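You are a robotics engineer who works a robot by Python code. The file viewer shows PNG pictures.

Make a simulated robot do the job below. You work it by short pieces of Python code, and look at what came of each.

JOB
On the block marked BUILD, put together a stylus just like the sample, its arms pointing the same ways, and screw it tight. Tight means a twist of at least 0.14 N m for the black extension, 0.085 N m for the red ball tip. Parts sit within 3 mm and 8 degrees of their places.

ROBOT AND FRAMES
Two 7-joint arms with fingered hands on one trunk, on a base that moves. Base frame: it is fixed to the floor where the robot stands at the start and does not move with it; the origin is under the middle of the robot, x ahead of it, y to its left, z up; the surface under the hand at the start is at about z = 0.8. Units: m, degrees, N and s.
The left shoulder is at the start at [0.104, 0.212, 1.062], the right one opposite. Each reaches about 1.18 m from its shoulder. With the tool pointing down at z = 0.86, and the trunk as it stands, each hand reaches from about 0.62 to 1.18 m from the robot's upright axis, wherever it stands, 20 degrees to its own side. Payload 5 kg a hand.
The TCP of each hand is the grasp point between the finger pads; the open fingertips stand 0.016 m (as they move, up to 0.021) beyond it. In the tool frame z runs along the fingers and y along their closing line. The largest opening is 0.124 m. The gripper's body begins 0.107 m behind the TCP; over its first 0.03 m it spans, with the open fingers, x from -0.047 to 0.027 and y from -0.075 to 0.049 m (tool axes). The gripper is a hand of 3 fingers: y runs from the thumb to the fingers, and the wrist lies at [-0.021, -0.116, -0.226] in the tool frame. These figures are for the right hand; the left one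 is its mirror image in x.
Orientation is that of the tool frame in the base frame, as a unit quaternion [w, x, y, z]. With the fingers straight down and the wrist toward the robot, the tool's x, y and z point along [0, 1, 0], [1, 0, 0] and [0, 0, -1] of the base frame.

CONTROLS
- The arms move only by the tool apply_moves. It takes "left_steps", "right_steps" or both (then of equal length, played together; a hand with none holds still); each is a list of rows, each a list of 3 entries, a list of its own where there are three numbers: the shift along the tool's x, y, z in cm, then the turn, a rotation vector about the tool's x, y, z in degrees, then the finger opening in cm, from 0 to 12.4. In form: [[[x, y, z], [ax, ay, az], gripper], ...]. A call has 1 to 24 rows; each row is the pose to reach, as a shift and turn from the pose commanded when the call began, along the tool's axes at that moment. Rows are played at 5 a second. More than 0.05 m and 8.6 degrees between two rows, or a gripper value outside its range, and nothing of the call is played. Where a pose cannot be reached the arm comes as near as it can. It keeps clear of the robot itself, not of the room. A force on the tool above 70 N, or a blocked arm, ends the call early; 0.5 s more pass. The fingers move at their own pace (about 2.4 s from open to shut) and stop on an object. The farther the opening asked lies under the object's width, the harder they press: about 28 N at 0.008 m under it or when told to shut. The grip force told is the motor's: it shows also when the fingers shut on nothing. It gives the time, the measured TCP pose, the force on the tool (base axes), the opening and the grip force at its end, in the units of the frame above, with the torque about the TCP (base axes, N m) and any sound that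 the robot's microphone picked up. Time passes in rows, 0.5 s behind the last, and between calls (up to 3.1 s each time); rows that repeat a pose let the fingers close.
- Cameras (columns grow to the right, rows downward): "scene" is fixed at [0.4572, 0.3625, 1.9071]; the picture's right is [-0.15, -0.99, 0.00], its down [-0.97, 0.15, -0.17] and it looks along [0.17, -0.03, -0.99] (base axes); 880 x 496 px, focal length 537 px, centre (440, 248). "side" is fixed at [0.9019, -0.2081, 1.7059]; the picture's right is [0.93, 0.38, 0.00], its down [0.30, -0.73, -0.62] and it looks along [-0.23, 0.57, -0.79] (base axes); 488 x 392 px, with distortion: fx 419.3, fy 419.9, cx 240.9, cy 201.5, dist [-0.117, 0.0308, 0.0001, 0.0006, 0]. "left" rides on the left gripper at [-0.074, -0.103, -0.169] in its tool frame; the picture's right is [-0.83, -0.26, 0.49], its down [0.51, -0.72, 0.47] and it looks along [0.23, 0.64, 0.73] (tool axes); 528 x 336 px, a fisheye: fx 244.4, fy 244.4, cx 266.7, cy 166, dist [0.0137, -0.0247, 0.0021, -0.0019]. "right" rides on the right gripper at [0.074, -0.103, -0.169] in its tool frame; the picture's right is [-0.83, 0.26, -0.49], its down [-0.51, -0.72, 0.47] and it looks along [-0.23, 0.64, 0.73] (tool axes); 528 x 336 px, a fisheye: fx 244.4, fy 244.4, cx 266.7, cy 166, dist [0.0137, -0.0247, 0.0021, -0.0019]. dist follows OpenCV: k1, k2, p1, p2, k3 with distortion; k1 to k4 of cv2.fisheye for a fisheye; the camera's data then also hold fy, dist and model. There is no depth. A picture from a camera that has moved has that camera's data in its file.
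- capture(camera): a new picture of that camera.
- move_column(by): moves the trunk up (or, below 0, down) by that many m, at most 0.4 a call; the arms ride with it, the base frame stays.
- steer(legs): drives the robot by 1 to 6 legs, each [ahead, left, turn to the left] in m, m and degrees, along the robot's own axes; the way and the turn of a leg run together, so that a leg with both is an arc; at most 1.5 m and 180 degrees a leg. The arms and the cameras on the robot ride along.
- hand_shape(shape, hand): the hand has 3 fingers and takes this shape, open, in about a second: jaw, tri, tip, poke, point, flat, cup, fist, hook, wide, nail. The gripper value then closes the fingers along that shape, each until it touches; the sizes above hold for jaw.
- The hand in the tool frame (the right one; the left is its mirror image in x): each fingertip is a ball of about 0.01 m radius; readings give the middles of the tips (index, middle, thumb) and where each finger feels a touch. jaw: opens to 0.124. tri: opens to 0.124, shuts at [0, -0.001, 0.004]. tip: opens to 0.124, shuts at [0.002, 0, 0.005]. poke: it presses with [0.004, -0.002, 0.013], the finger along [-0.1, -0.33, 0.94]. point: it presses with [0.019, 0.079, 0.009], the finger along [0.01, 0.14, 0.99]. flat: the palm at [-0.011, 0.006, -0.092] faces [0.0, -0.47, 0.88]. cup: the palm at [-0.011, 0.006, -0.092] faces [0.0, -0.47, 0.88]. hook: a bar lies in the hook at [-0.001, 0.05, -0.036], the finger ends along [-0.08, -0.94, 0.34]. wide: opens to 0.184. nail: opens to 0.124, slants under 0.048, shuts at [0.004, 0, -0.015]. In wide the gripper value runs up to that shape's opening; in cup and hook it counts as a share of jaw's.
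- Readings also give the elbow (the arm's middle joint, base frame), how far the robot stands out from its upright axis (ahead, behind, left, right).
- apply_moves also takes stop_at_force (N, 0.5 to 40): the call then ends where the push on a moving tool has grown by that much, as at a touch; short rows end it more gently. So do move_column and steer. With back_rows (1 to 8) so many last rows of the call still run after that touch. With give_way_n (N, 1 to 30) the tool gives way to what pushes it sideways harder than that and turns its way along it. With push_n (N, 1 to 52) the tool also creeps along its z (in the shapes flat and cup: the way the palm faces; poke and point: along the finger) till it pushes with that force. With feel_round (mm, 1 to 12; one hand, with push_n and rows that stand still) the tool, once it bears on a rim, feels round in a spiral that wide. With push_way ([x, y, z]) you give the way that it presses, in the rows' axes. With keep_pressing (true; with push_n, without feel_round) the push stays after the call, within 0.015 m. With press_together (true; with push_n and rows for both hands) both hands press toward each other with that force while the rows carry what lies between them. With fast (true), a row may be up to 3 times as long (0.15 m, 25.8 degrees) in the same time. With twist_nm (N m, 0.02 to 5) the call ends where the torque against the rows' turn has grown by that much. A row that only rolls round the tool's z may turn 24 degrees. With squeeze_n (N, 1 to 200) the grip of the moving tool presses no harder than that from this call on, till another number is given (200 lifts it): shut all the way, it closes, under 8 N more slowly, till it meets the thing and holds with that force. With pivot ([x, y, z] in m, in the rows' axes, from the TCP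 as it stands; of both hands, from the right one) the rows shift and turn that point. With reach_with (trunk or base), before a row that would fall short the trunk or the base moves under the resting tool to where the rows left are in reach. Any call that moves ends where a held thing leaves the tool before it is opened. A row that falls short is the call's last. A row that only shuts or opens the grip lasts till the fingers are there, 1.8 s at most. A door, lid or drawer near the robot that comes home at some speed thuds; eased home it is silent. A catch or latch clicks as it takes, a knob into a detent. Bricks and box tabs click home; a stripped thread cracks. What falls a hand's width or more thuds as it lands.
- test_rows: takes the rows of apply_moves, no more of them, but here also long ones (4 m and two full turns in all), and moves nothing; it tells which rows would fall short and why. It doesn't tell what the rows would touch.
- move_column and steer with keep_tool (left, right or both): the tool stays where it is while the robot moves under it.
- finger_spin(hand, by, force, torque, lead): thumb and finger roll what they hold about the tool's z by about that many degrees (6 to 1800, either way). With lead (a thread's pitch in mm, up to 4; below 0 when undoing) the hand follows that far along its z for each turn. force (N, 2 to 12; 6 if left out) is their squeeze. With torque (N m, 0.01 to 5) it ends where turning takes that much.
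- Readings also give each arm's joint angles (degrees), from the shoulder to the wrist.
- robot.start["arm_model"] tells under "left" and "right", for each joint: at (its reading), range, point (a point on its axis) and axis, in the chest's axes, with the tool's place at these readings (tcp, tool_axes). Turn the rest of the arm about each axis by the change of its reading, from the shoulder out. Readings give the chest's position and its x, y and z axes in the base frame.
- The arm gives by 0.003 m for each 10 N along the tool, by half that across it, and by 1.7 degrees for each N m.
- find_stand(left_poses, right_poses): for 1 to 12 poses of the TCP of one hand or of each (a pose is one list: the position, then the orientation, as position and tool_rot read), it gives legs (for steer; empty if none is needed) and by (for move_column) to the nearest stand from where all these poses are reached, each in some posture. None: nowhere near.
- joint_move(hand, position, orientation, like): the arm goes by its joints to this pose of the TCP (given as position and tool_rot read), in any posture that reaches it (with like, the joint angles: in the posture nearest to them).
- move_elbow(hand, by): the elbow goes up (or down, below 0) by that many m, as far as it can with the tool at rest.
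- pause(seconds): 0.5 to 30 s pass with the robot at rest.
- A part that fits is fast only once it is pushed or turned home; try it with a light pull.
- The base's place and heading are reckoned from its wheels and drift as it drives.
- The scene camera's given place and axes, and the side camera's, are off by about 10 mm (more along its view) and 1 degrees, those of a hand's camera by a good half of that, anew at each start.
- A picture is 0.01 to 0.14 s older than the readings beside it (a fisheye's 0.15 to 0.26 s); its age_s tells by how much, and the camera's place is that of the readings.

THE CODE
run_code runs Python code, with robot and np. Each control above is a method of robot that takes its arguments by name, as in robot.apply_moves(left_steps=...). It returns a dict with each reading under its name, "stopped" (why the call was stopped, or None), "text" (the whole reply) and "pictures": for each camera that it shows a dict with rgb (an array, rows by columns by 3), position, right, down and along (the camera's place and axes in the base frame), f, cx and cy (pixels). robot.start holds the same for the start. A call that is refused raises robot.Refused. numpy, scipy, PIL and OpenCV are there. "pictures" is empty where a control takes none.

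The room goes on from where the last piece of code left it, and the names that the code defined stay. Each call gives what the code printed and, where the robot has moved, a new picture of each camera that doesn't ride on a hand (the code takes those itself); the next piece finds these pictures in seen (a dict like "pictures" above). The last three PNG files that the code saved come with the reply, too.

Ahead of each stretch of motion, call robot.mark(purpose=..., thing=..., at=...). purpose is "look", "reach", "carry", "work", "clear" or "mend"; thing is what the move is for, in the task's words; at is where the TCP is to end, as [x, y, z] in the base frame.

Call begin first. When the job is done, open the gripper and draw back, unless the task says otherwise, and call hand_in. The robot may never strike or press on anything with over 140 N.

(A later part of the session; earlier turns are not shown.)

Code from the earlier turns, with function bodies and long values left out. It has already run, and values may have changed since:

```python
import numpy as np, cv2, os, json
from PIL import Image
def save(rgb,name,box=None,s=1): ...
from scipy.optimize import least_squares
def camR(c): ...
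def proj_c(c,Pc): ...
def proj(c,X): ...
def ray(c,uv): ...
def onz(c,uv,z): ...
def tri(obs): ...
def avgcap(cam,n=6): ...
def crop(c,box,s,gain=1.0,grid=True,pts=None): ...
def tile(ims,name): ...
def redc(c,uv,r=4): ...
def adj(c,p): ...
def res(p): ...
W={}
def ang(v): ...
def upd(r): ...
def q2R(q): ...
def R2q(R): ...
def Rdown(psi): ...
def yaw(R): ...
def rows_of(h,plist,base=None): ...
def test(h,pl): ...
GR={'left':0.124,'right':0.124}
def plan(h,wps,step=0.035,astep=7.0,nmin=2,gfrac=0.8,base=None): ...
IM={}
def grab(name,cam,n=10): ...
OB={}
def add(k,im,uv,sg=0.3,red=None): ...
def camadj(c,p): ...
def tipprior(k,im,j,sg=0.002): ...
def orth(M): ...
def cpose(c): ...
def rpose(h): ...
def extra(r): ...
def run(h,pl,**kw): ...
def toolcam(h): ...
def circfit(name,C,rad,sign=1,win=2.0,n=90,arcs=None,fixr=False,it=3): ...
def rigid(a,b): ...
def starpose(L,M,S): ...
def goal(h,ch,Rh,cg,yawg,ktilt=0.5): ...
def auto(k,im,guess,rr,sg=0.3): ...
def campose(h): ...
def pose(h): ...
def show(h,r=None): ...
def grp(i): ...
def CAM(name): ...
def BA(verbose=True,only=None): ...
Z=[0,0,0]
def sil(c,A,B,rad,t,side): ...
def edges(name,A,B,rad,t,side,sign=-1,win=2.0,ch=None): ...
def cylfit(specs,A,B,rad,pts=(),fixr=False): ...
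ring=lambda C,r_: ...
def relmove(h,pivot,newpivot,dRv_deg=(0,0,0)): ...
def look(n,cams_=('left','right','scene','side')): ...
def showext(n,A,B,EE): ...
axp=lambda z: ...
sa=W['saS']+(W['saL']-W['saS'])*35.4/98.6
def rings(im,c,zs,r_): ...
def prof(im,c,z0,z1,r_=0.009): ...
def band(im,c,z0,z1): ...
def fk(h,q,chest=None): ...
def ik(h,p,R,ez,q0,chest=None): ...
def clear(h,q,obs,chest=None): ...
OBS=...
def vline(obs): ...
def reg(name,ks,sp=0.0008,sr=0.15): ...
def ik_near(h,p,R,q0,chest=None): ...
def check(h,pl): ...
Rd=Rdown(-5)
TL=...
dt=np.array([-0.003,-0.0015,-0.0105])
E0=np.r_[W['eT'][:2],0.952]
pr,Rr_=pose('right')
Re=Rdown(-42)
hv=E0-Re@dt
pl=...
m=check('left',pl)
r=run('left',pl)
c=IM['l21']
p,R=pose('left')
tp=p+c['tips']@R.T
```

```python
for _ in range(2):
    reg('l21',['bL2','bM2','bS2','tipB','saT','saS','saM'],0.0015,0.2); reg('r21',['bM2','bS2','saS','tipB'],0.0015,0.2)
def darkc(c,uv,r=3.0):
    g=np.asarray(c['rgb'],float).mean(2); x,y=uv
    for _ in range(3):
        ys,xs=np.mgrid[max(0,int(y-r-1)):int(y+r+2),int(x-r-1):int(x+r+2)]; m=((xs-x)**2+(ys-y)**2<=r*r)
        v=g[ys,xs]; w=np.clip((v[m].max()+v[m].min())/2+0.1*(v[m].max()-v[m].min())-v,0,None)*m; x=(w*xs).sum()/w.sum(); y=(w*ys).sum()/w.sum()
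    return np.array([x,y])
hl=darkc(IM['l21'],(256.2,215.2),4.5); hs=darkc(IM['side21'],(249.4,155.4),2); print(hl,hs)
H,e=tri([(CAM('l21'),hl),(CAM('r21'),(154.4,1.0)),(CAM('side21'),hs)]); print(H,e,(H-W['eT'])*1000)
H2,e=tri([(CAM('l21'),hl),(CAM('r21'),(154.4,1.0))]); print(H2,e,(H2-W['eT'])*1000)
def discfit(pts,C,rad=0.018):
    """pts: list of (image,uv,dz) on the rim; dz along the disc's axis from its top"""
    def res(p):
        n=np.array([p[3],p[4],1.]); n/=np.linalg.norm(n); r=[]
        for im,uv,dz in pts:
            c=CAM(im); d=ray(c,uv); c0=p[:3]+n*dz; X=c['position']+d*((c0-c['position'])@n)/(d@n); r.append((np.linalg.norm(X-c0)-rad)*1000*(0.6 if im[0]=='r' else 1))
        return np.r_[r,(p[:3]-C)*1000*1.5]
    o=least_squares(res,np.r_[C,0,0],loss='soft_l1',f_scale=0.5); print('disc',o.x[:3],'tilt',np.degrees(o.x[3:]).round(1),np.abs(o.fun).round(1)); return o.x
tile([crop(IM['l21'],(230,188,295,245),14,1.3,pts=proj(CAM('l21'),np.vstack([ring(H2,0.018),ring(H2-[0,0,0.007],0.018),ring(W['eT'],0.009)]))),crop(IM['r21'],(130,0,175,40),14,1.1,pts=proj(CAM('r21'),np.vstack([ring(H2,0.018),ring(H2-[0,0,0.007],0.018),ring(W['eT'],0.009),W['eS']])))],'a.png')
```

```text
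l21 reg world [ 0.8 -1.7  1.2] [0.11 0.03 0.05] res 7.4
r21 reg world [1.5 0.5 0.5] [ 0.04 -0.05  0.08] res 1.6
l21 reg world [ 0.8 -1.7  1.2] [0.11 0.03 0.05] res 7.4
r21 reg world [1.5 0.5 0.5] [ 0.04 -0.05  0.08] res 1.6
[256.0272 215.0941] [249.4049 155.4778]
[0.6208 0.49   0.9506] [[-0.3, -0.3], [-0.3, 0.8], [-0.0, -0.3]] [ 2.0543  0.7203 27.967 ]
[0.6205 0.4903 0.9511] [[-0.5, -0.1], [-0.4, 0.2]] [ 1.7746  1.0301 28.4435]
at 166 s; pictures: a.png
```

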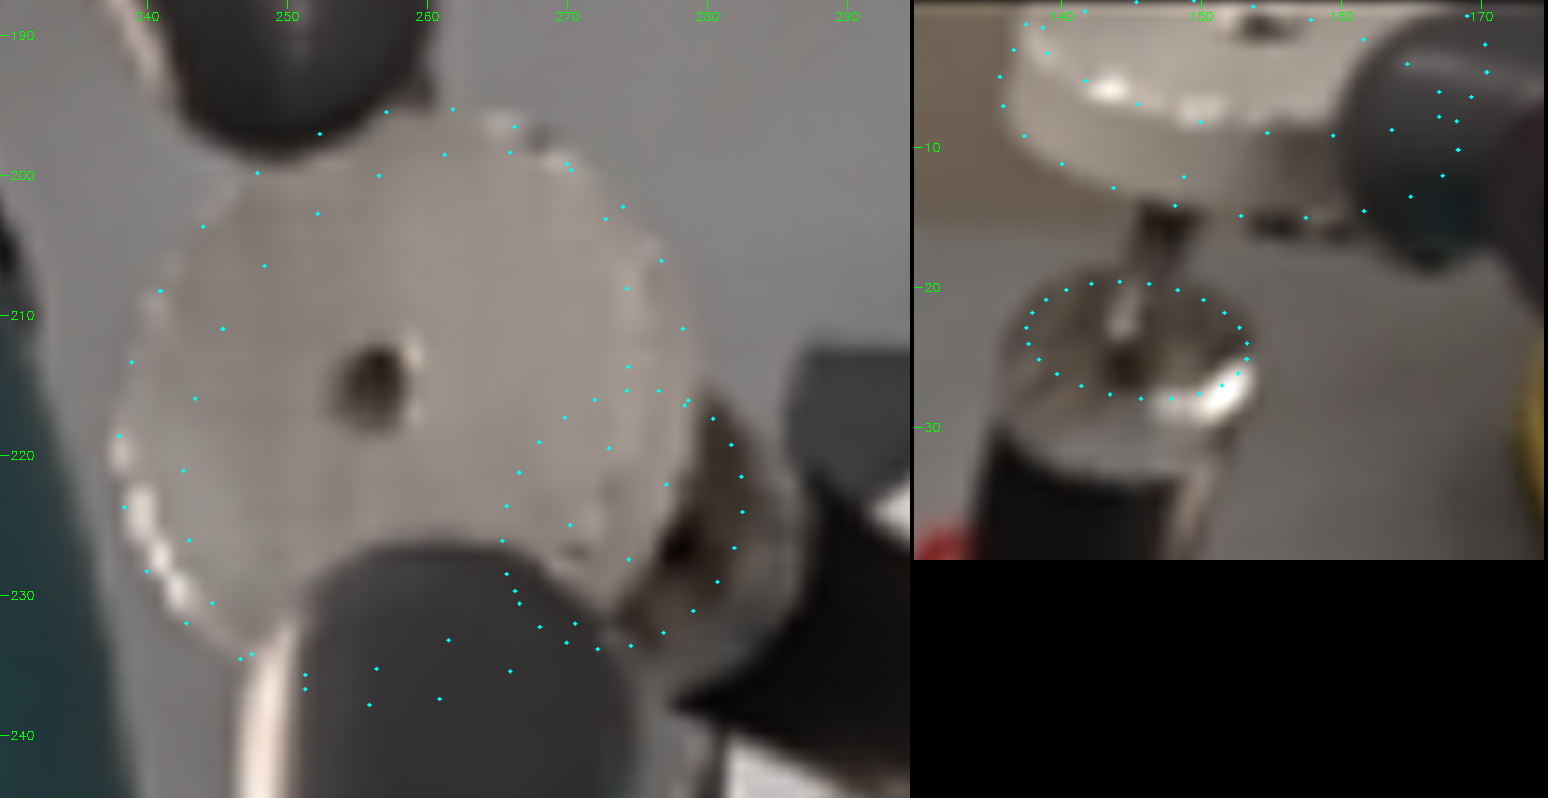

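```python
print({k:(proj(CAM('l21'),W[k])[0]-OB[k]['l21'][0]).round(1).tolist() for k in OB if 'l21' in OB[k]})
del OB['saT']['l21']
reg('l21',['bL2','bM2','bS2'],0.0015,0.2)
A,B,rad,EE=cylfit([('r21',0.25,0.78,1),('r21',0.25,0.78,-1),('l21',0.32,0.72,-1),('l21',0.32,0.72,1)],axp(0.8626),axp(0.9226),0.009)
H,e=tri([(CAM('l21'),hl),(CAM('r21'),(154.3,1.1))]); print(H,e,(H-B)*1000,(H-W['eT'])*1000,(H-W['eS'])*1000)
for im in('l21','r21'): print(im,[ (np.array([[x,y] for x,y in [proj(CAM(im),np.r_[B[:2],H[2]])[0]]])).round(1)])
print('thickness/hole', np.linalg.norm(H-CAM('l21')['position'])/244*6.3)
```

```text
{'tipB': [-0.0, -0.0], 'saT': [-0.0, -0.4], 'saM': [0.0, -0.1], 'saS': [-0.0, 0.1], 'bL2': [1.8, 1.0], 'bM2': [0.0, -0.6], 'bS2': [-0.5, 0.2]}
l21 reg world [ 0.4 -1.2  0.8] [ 0.04 -0.06  0.06] res 7.2
A [0.6184 0.4893 0.8626] B [0.6186 0.4895 0.9226] r 0.0094 tilt [0.19 0.19] mad 0.13
[0.6204 0.4906 0.9508] [[-0.5, -0.1], [-0.4, 0.2]] [ 1.8519  1.1019 28.2312] [ 1.7014  1.2911 28.1844] [ 1.7047  1.7988 12.9601]
l21 [array([[257.7, 214.6]])]
r21 [array([[152. ,   1.4]])]
thickness/hole 0.005311633831819533
at 166 s; pictures: none, as the robot has not moved
```

```python
pg,Rg=relmove('left',H,H+[-0.0018,-0.0010,-0.0035]); p,R=pose('left')
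r=run('left',[((p+pg)/2,Rg,0),(pg,Rg,0)])
look(22,('left','right','side'))
del OB['bL2']['l21']
reg('l22',['bM2','bS2','tipB','saS','saM'],0.0015,0.2); reg('r22',['bM2','bS2','saS','tipB'],0.0015,0.2)
A,B,rad,EE=cylfit([('r22',0.25,0.78,1),('r22',0.25,0.78,-1),('l22',0.32,0.72,-1),('l22',0.32,0.72,1)],axp(0.8626),axp(0.9226),0.0094)
hl=darkc(IM['l22'],(256.2,215.2),4.5); hr=darkc(IM['r22'],proj(CAM('r22'),H+[-0.0018,-0.001,-0.0035])[0]+[0.4,0],2.5); print(hl,hr)
H,e=tri([(CAM('l22'),hl),(CAM('r22'),hr)]); print(H,e,(H-B)*1000,(H-W['eT'])*1000)
def showdisc(n,H):
    l,r_='l%d'%n,'r%d'%n
    tile([crop(IM[l],(230,188,295,245),14,1.3,pts=proj(CAM(l),np.vstack([ring(H,0.018),ring(B,0.009)]))),crop(IM[r_],(125,0,175,45),14,1.1,pts=proj(CAM(r_),np.vstack([ring(H,0.018),ring(H-[0,0,0.007],0.018),ring(B,0.009),W['eS']])))],'a.png')
showdisc(22,H)
```

```text
left t 166.4 p [0.6194 0.4906 0.9368] read-cam [-0.2 -0.7 -0.5] yaw -42.06 tilt [ 0.11 -0.3 ] F [-0.1, -0.2, -0.8] M [0.0, 0.02, 0.0] w 0.0288 gf 4.5 stopped None
  tips [[-0.0043, 0.0238, -0.0153], [0.0126, -0.0037, -0.0691], [-0.0028, -0.0259, -0.0164]] joints [15.3, 116.8, 27.9, 135.3, 98.8, -38.9, 18.4] elbow [0.2664, 0.9133, 1.2664]
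  > left_touch: [[-0.0041, 0.0168, -0.0122], -, [0.0, -0.0197, -0.0073]]
l22 reg world [ 1.7 -1.1  0.3] [ 0.03 -0.06  0.11] res 2.2
r22 reg world [1.4 0.7 0.2] [ 0.03 -0.06  0.08] res 1.5
A [0.6183 0.4895 0.8626] B [0.6188 0.4891 0.9226] r 0.0094 tilt [ 0.42 -0.41] mad 0.12
[256.0293 215.2055] [151.8019   3.5147]
[0.6189 0.4895 0.9479] [[-0.2, -0.0], [-0.2, 0.1]] [ 0.149   0.4414 25.2864] [ 0.1584  0.1996 25.2397]
at 166 s; pictures: scene, side, a.png
```

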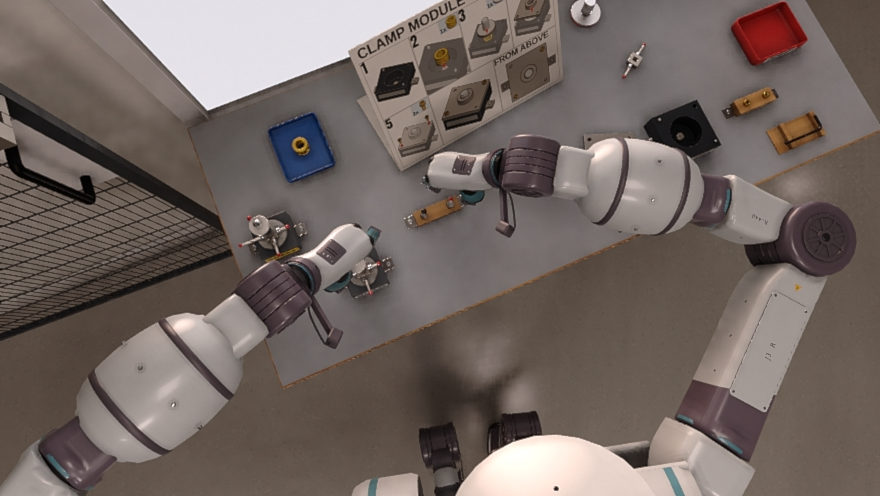

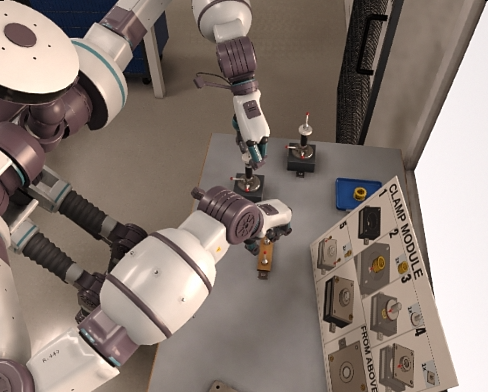

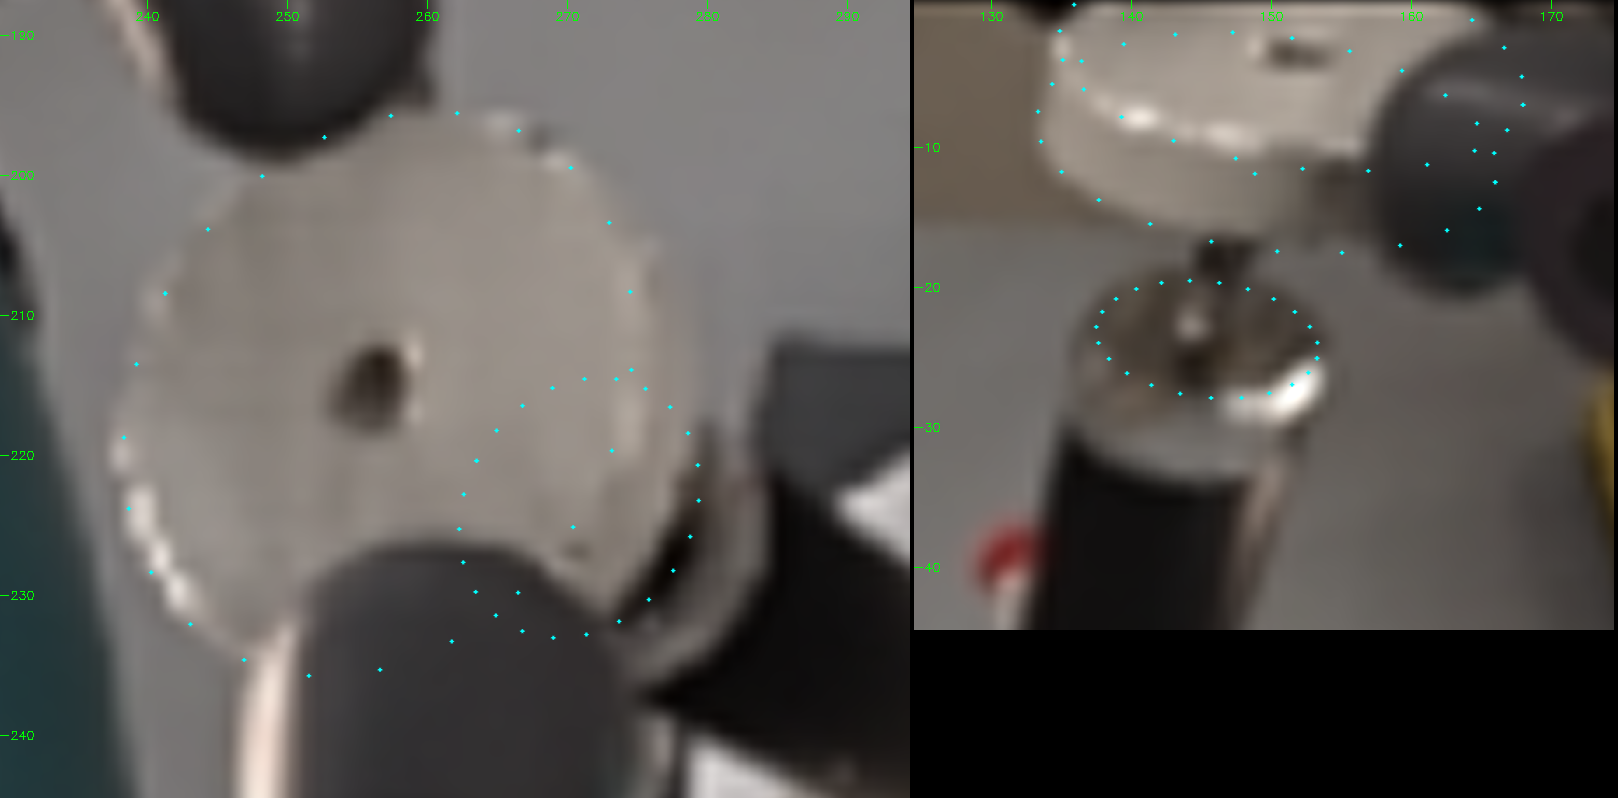

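```python
pg,Rg=relmove('left',H,H+[-0.0001,-0.0002,0])
robot.mark(purpose='work',thing='white disc',at=[float(pg[0]),float(pg[1]),0.918])
r=run('left',[(pg-[0,0,d/1000],Rg,0) for d in(1,2,3,4,5,6.5,8,10,12,14,15.5,17,18,19,20,20.5)],stop_at_force=2.2)
look(23,('left','right','side'))
reg('l23',['bM2','bS2','tipB','saS','saM'],0.0015,0.2); reg('r23',['bM2','bS2','saS','tipB'],0.0015,0.2)
showdisc(23,np.r_[H[:2],0.9296])
```

```text
left t 169.1 p [0.6193 0.4898 0.9239] read-cam [-0.  -0.5  1.4] yaw -42.06 tilt [ 0.16 -0.19] F [1.2, -0.8, 0.4] M [0.01, 0.01, 0.0] w 0.0288 gf 4.6 stopped stopped in row 11 (left hand): the force on the tool changed by as much as was asked; the commanded pose now lies on the row's line, as far along as the tool got
  tips [[-0.0043, 0.0238, -0.0153], [0.0126, -0.0037, -0.0691], [-0.0028, -0.0259, -0.0164]] joints [14.4, 116.9, 27.1, 135.8, 96.7, -37.8, 19.6] elbow [0.2698, 0.9117, 1.2623]
  > left_touch: [[-0.0022, 0.0167, -0.0107], -, [0.0001, -0.0175, -0.0074]]
  > stopped in row 11 (left hand): the force on the tool changed by as much as was asked; the commanded pose now lies on the row's line, as far along as the tool got
l23 reg world [ 0.7 -0.5  0.6] [ 0.01 -0.05  0.13] res 2.1
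r23 reg world [1.5 0.9 0.2] [-0.   -0.05  0.07] res 1.7
at 169 s; pictures: scene, side, a.png
```

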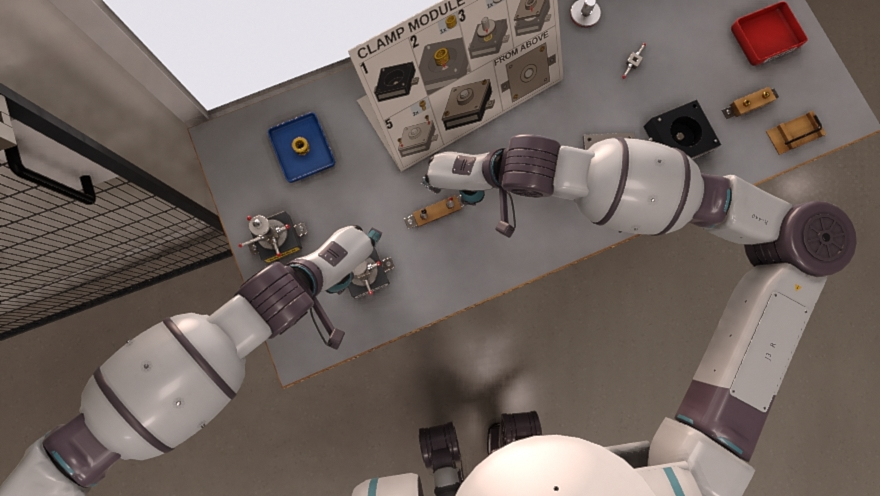

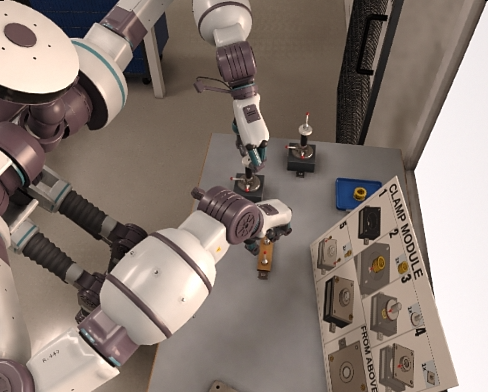

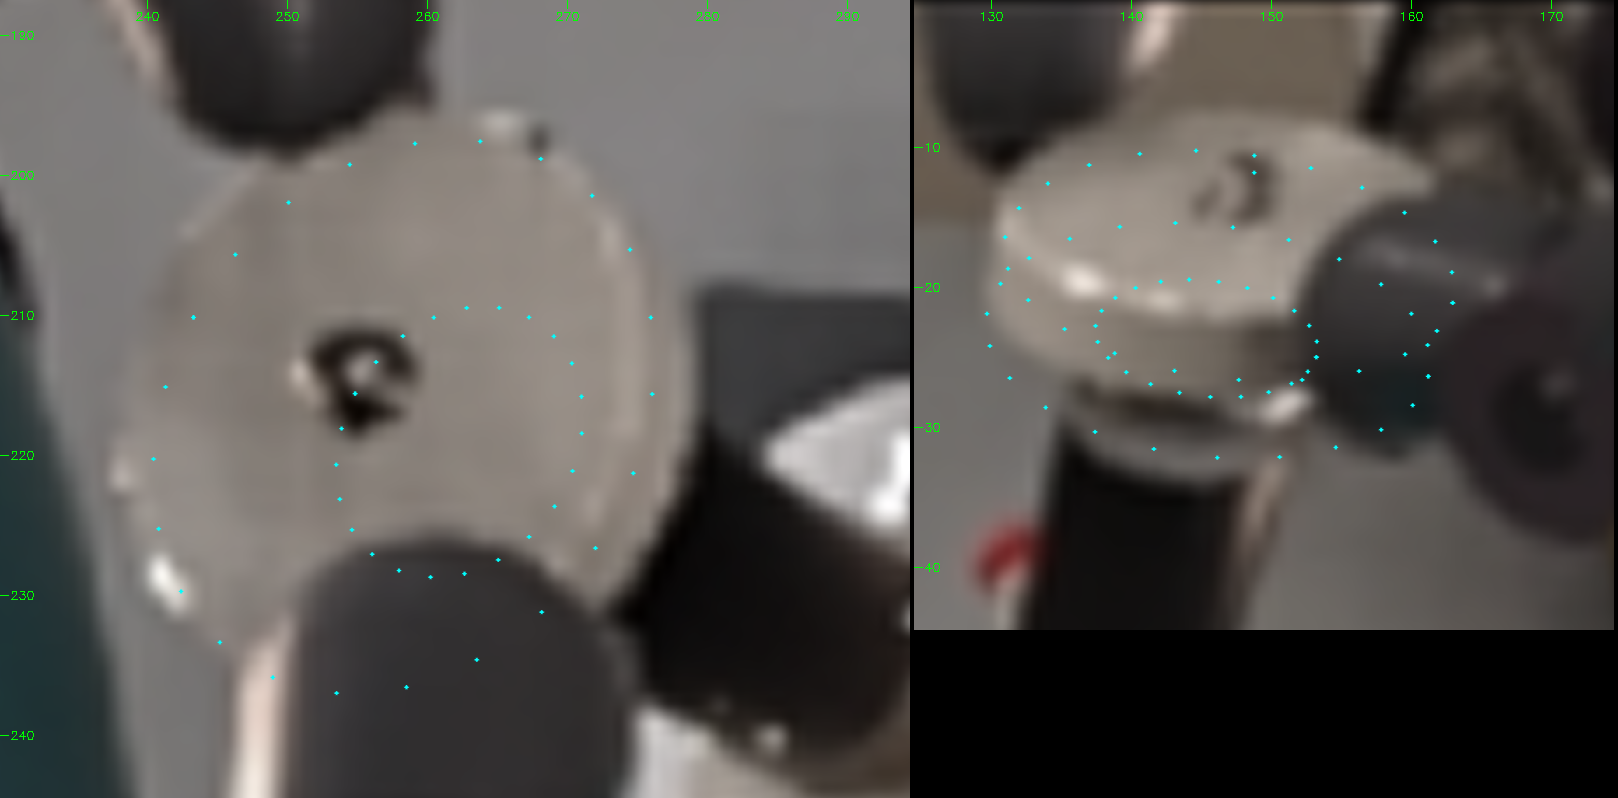

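```python
p,R=pose('left'); pg=p+[0.0004,-0.0003,0]
r=run('left',[(pg-[0,0,d/1000],R,0) for d in(1,2,3,4,5,5.8,6.5)],stop_at_force=3)
look(24,('left','right','side'))
reg('l24',['bM2','bS2','tipB','saS','saM'],0.0015,0.2); reg('r24',['bM2','bS2','saS','tipB'],0.0015,0.2)
showdisc(24,np.r_[H[:2],0.9296])
```

```text
left t 170.5 p [0.6183 0.4891 0.9224] read-cam [-0.4 -2.2 -0.6] yaw -42.08 tilt [ 0.23 -0.13] F [0.4, 0.1, 0.3] M [0.03, 0.04, 0.01] w 0.0288 gf 4.6 stopped stopped in row 5 (left hand): the force on the tool changed by as much as was asked; the commanded pose now lies on the row's line, as far along as the tool got
  tips [[-0.0043, 0.0238, -0.0153], [0.0126, -0.0037, -0.0691], [-0.0028, -0.0259, -0.0164]] joints [14.1, 117.0, 27.0, 135.9, 96.1, -37.5, 19.9] elbow [0.27, 0.9101, 1.2628]
  > left_touch: [[-0.0032, 0.0169, -0.0127], -, [-0.0001, -0.0189, -0.0069]]
  > stopped in row 5 (left hand): the force on the tool changed by as much as was asked; the commanded pose now lies on the row's line, as far along as the tool got
l24 reg world [ 2.  -1.2 -1.5] [0.05 0.08 0.11] res 3.4
r24 reg world [1.5 1.  0.2] [-0.02 -0.05  0.06] res 2.0
at 171 s; pictures: scene, side, a.png
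```

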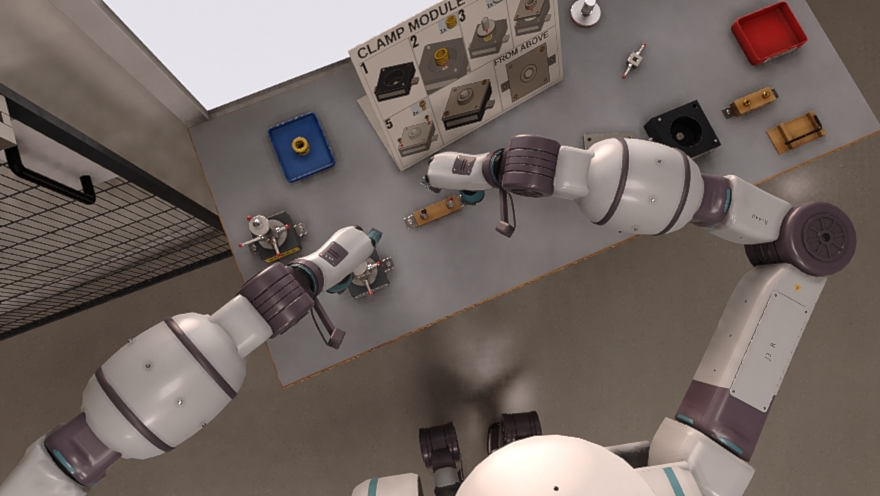

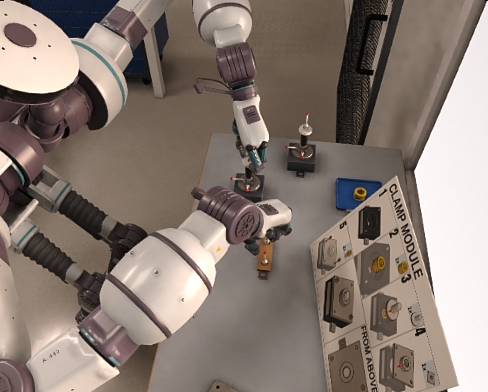

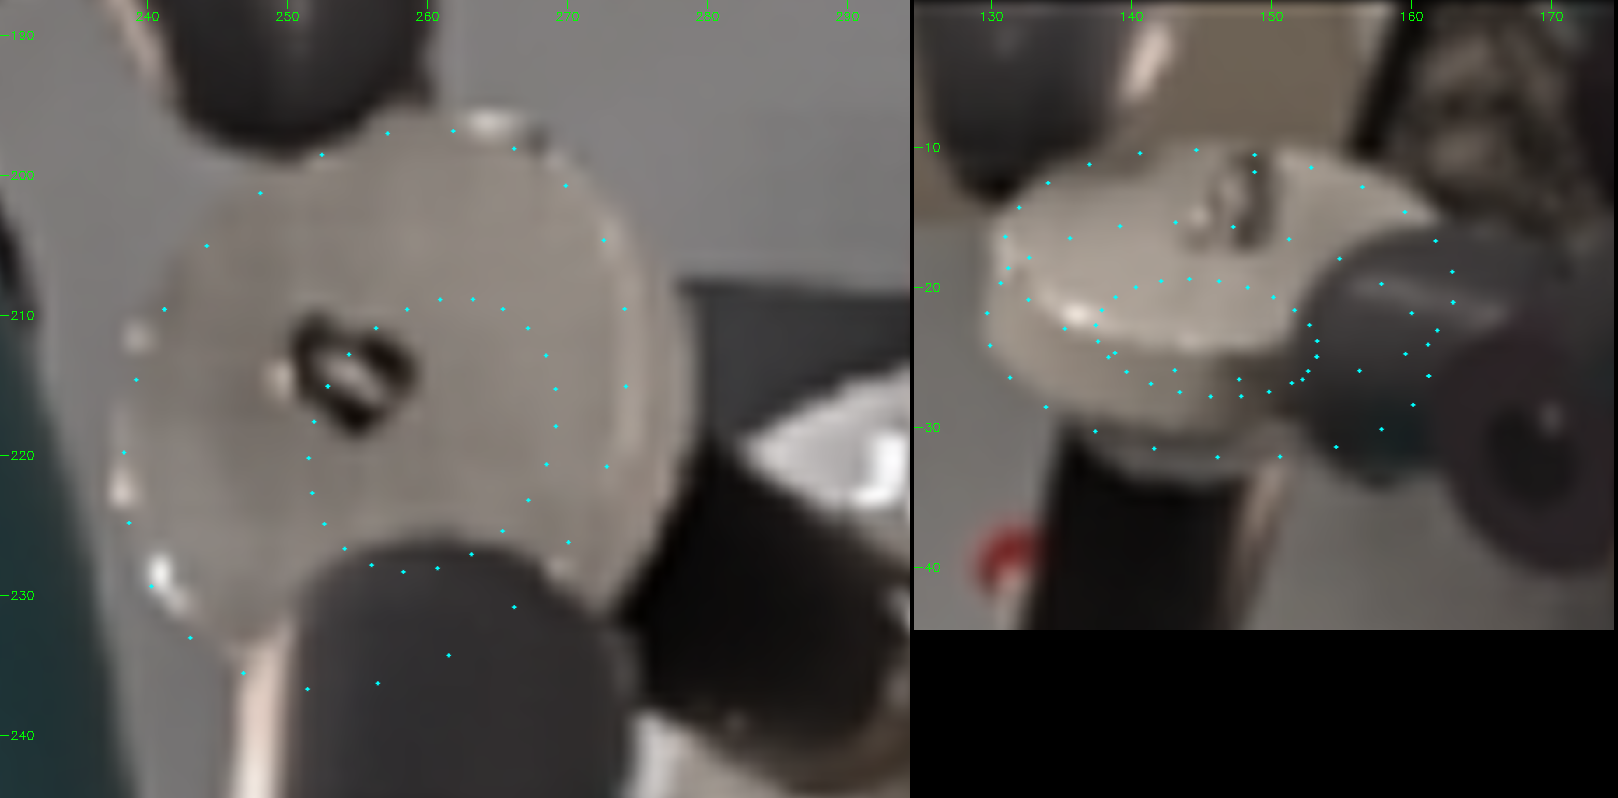

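```python
p,R=pose('left'); park=np.array([0.53,0.68,0.975])
robot.mark(purpose='clear',thing='white disc',at=park.tolist())
GR['left']=0.046
pl=[(p,R,0.046)]+plan('left',[(p+[0,0,0.028],R,0.046),(p+[-0.022,0.04,0.054],Re,0.046),(park,Re,0.046)],step=0.028); print(len(pl)); m=check('left',pl)
r=run('left',pl)
look(25)
reg('l25',['bM2','bS2','tipB'],0.0015,0.2); reg('r25',['bM2','bS2','saS','tipB'],0.0015,0.2)
Image.fromarray(crop(IM['l25'],(0,0,528,336),2,1.6)).save('b.png')
D0=axp(0.9296); u=proj(CAM('l25'),D0)[0]
tile([crop(IM['l25'],(u[0]-30,u[1]-30,u[0]+55,u[1]+80),8,1.4,pts=proj(CAM('l25'),np.vstack([ring(D0,0.018),W['eS']]))),crop(IM['r25'],(120,0,175,70),12,1.2,pts=proj(CAM('r25'),np.vstack([ring(D0,0.018),W['eS']])))],'a.png')
c=IM['r25']; p,R=pose('right'); tp=p+c['tips']@R.T
u=proj(CAM('l25'),W['tipB'])[0]
tile([crop(c,(205,205,265,260),14,1.3),crop(IM['l25'],(u[0]-25,max(0,u[1]-30),u[0]+35,u[1]+45),10,1.5)],'c.png')
```

```text
13
clearances {'sample': 0.118, 'sdisc': 0.126, 'build': 0.007, 'card': 0.212, 'handle': 0.313, 'post': 0.321, 'hplate': 0.332, 'rhand': 0.098} end joints [ 37.  68.  38. 132. 101. -94.  -3.] elbow [0.18 0.95 0.9 ]
left t 174.6 p [0.5309 0.6802 0.9745] read-cam [-0.1  0.1  1.7] yaw -42.09 tilt [-0.17  0.17] F [0.0, 0.5, 0.7] M [-0.03, -0.04, -0.03] w 0.046 gf 0.0 stopped None
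  tips [[-0.0027, 0.0329, -0.0137], [0.0118, -0.0043, -0.0577], [-0.0032, -0.0338, -0.0148]] joints [35.3, 69.0, 38.4, 132.3, 100.8, -93.7, -3.6] elbow [0.1733, 0.9475, 0.9108]
l25 reg world [ 1.  -0.4  1.3] [-0.16 -0.17  0.15] res 1.8
r25 reg world [ 1.3  1.5 -0.1] [-0.02 -0.08  0.07] res 1.0
at 175 s; pictures: scene, side, b.png, a.png, c.png
```

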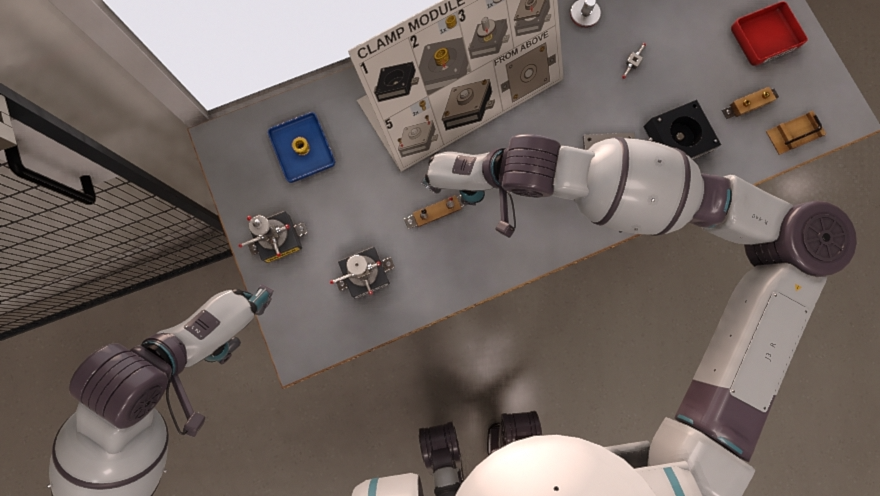

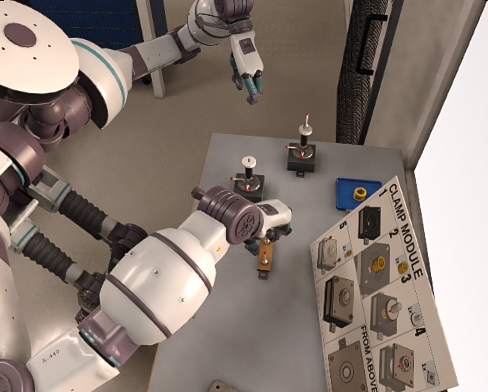

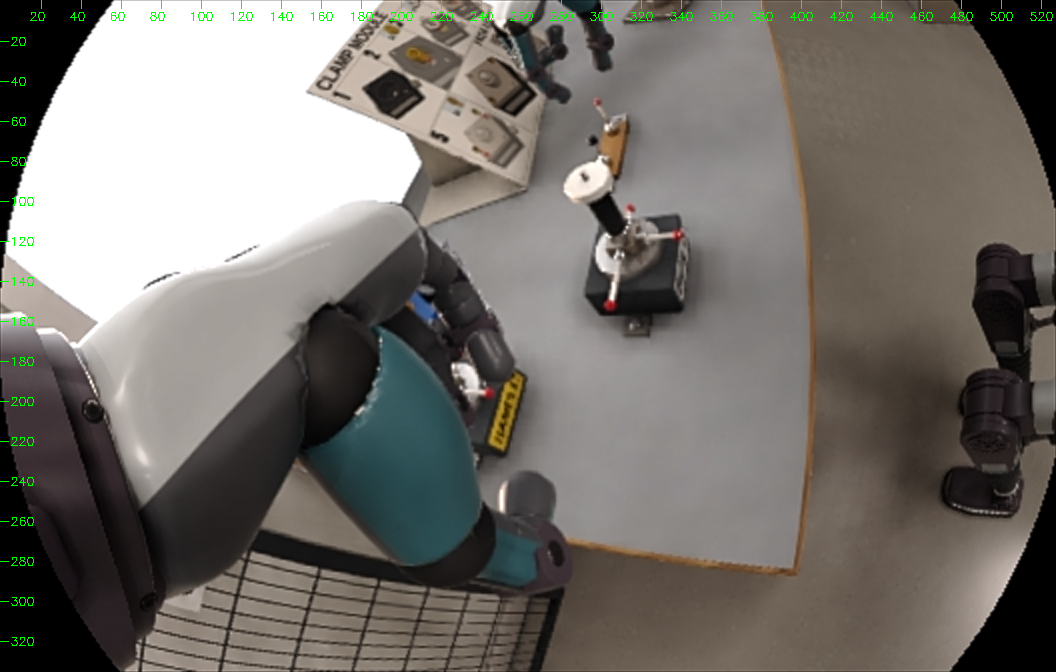

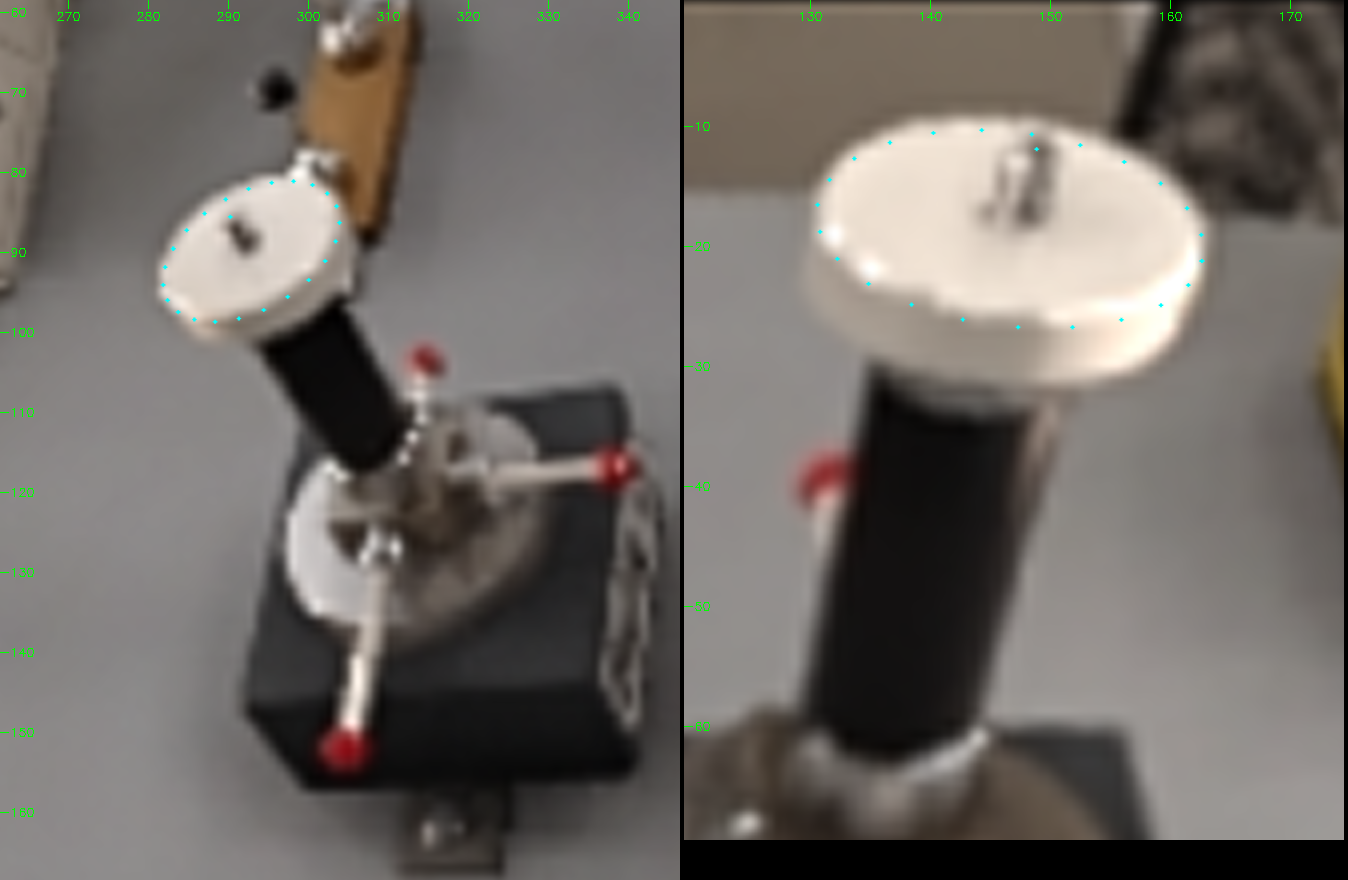

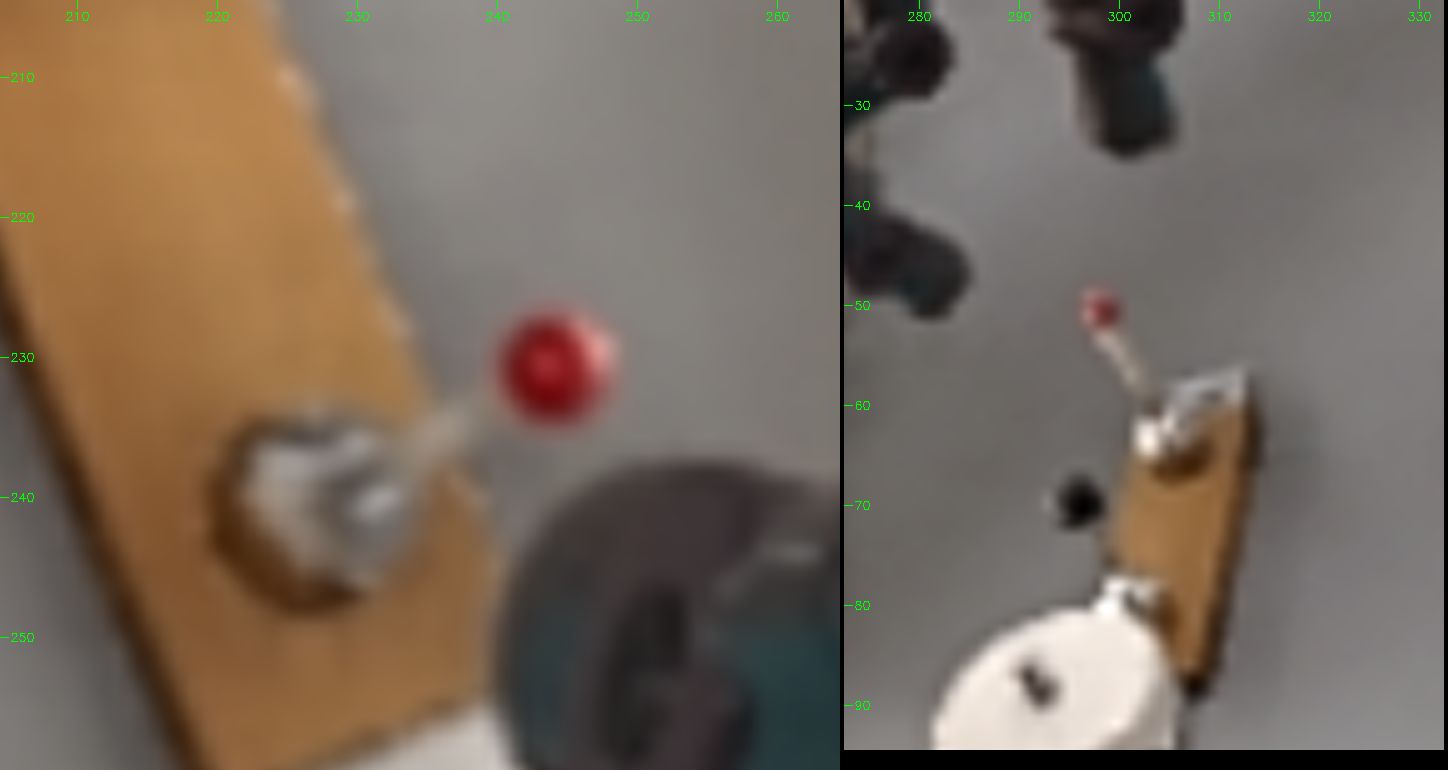

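```python
tb=W['tipB']
def ticks(im,c,zs,r_):
    C=CAM(im); v=C['position'][:2]-c[:2]; v/=np.linalg.norm(v); n=np.array([-v[1],v[0]])
    return proj(C,np.array([np.r_[c[:2]+s*r_*n,z] for z in zs for s in(-1,1)]+[np.r_[c[:2]+r_*v,z] for z in zs]))
def cr(im,X,w,h,s,g,pts): 
    u=proj(CAM(im),X)[0]; return crop(IM[im],(u[0]-w,u[1]-h,u[0]+w,u[1]+h),s,g,pts=pts)
zs=[0.801,0.806,0.811,0.816,0.821]; X=np.r_[tb[:2],0.822]
tile([cr(i,X,20,22,13,1.4,ticks(i,tb,zs,0.008)) for i in('r2','l9','l21')],'a.png')
zs2=[0.930,0.935,0.940,0.945,0.950]
tile([cr(i,np.r_[sa[:2],0.95],24,24,13,1.3,ticks(i,sa,zs2,0.008)) for i in('r5','l21')],'b.png')
print('rack corner',tri([(CAM('r2'),(288.3,116.6)),(CAM('scene0'),(455.6,193.8)),(CAM('r8'),(239.2,252.3))]))
print('rack corner',tri([(CAM('r8'),(219.3,259.3)),(CAM('scene0'),(460.8,207.5)),(CAM('r2'),(268,111)),(CAM('side0'),(256.8,268.3))]))
```

```text
rack corner (array([0.7583, 0.2771, 0.8058]), [[-0.3, 0.5], [0.3, 1.3], [2.5, -1.0]])
rack corner (array([0.7288, 0.2707, 0.8048]), [[-0.3, -0.2], [0.0, 0.6], [1.0, -0.4], [0.1, 0.5]])
at 175 s; pictures: a.png, b.png
```

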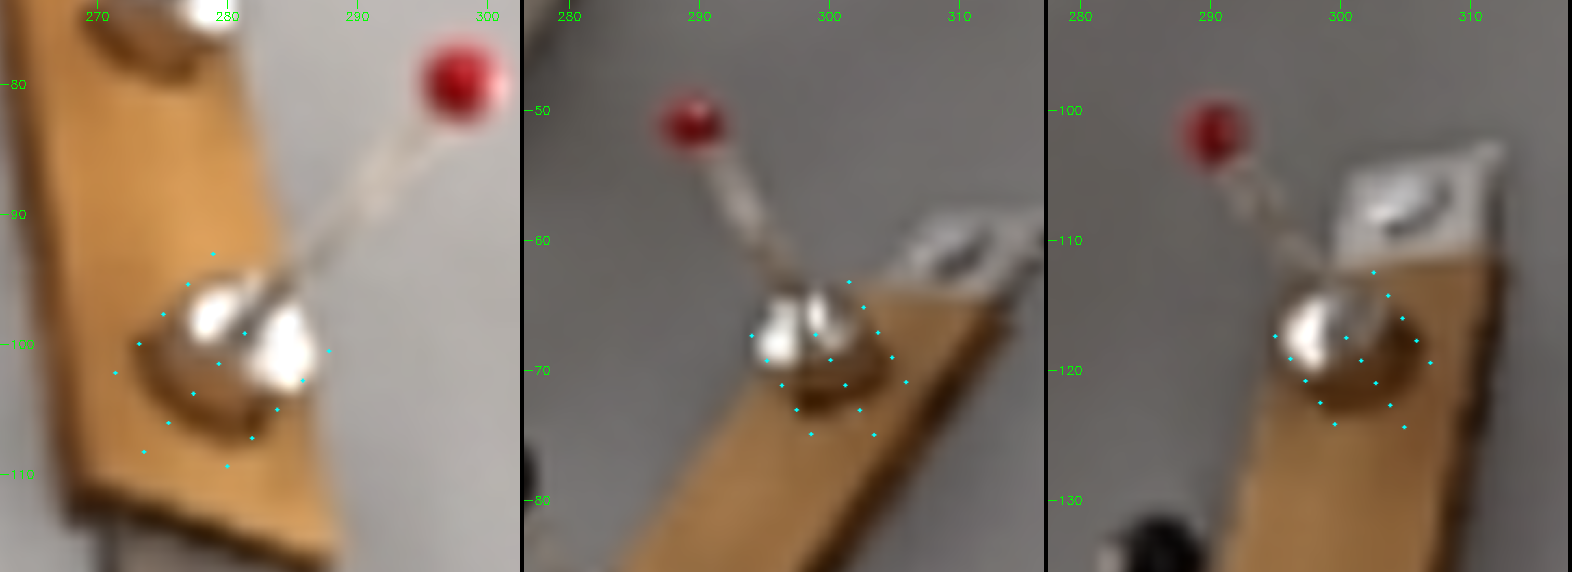

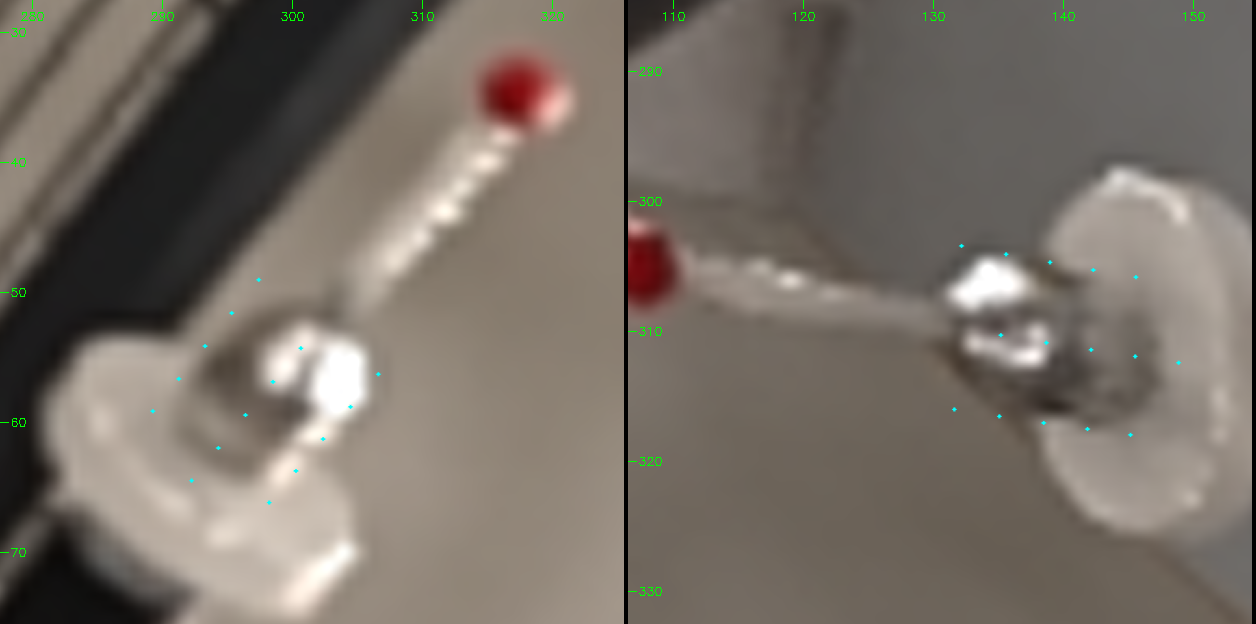

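```python
p,R=pose('right'); c=IM['r25']; tp=p+c['tips']@R.T
ball=p+R@np.array([0.001,0,-0.035])
pts=np.vstack([tp,ball])
tile([cr('l21',p+[0,0,0.025],50,48,7,1.8,proj(CAM('l21'),pts)),cr('l9',p+[0,0,0.02],45,40,7,1.8,proj(CAM('l9'),pts))],'a.png')
tile([cr('l16',p+[0,0,0.025],30,40,9,2,proj(CAM('l16'),pts)),cr('l25',p+[0,0,0.025],35,35,9,1.8,proj(CAM('l25'),pts))],'b.png')
```

```text
at 175 s; pictures: a.png, b.png
```

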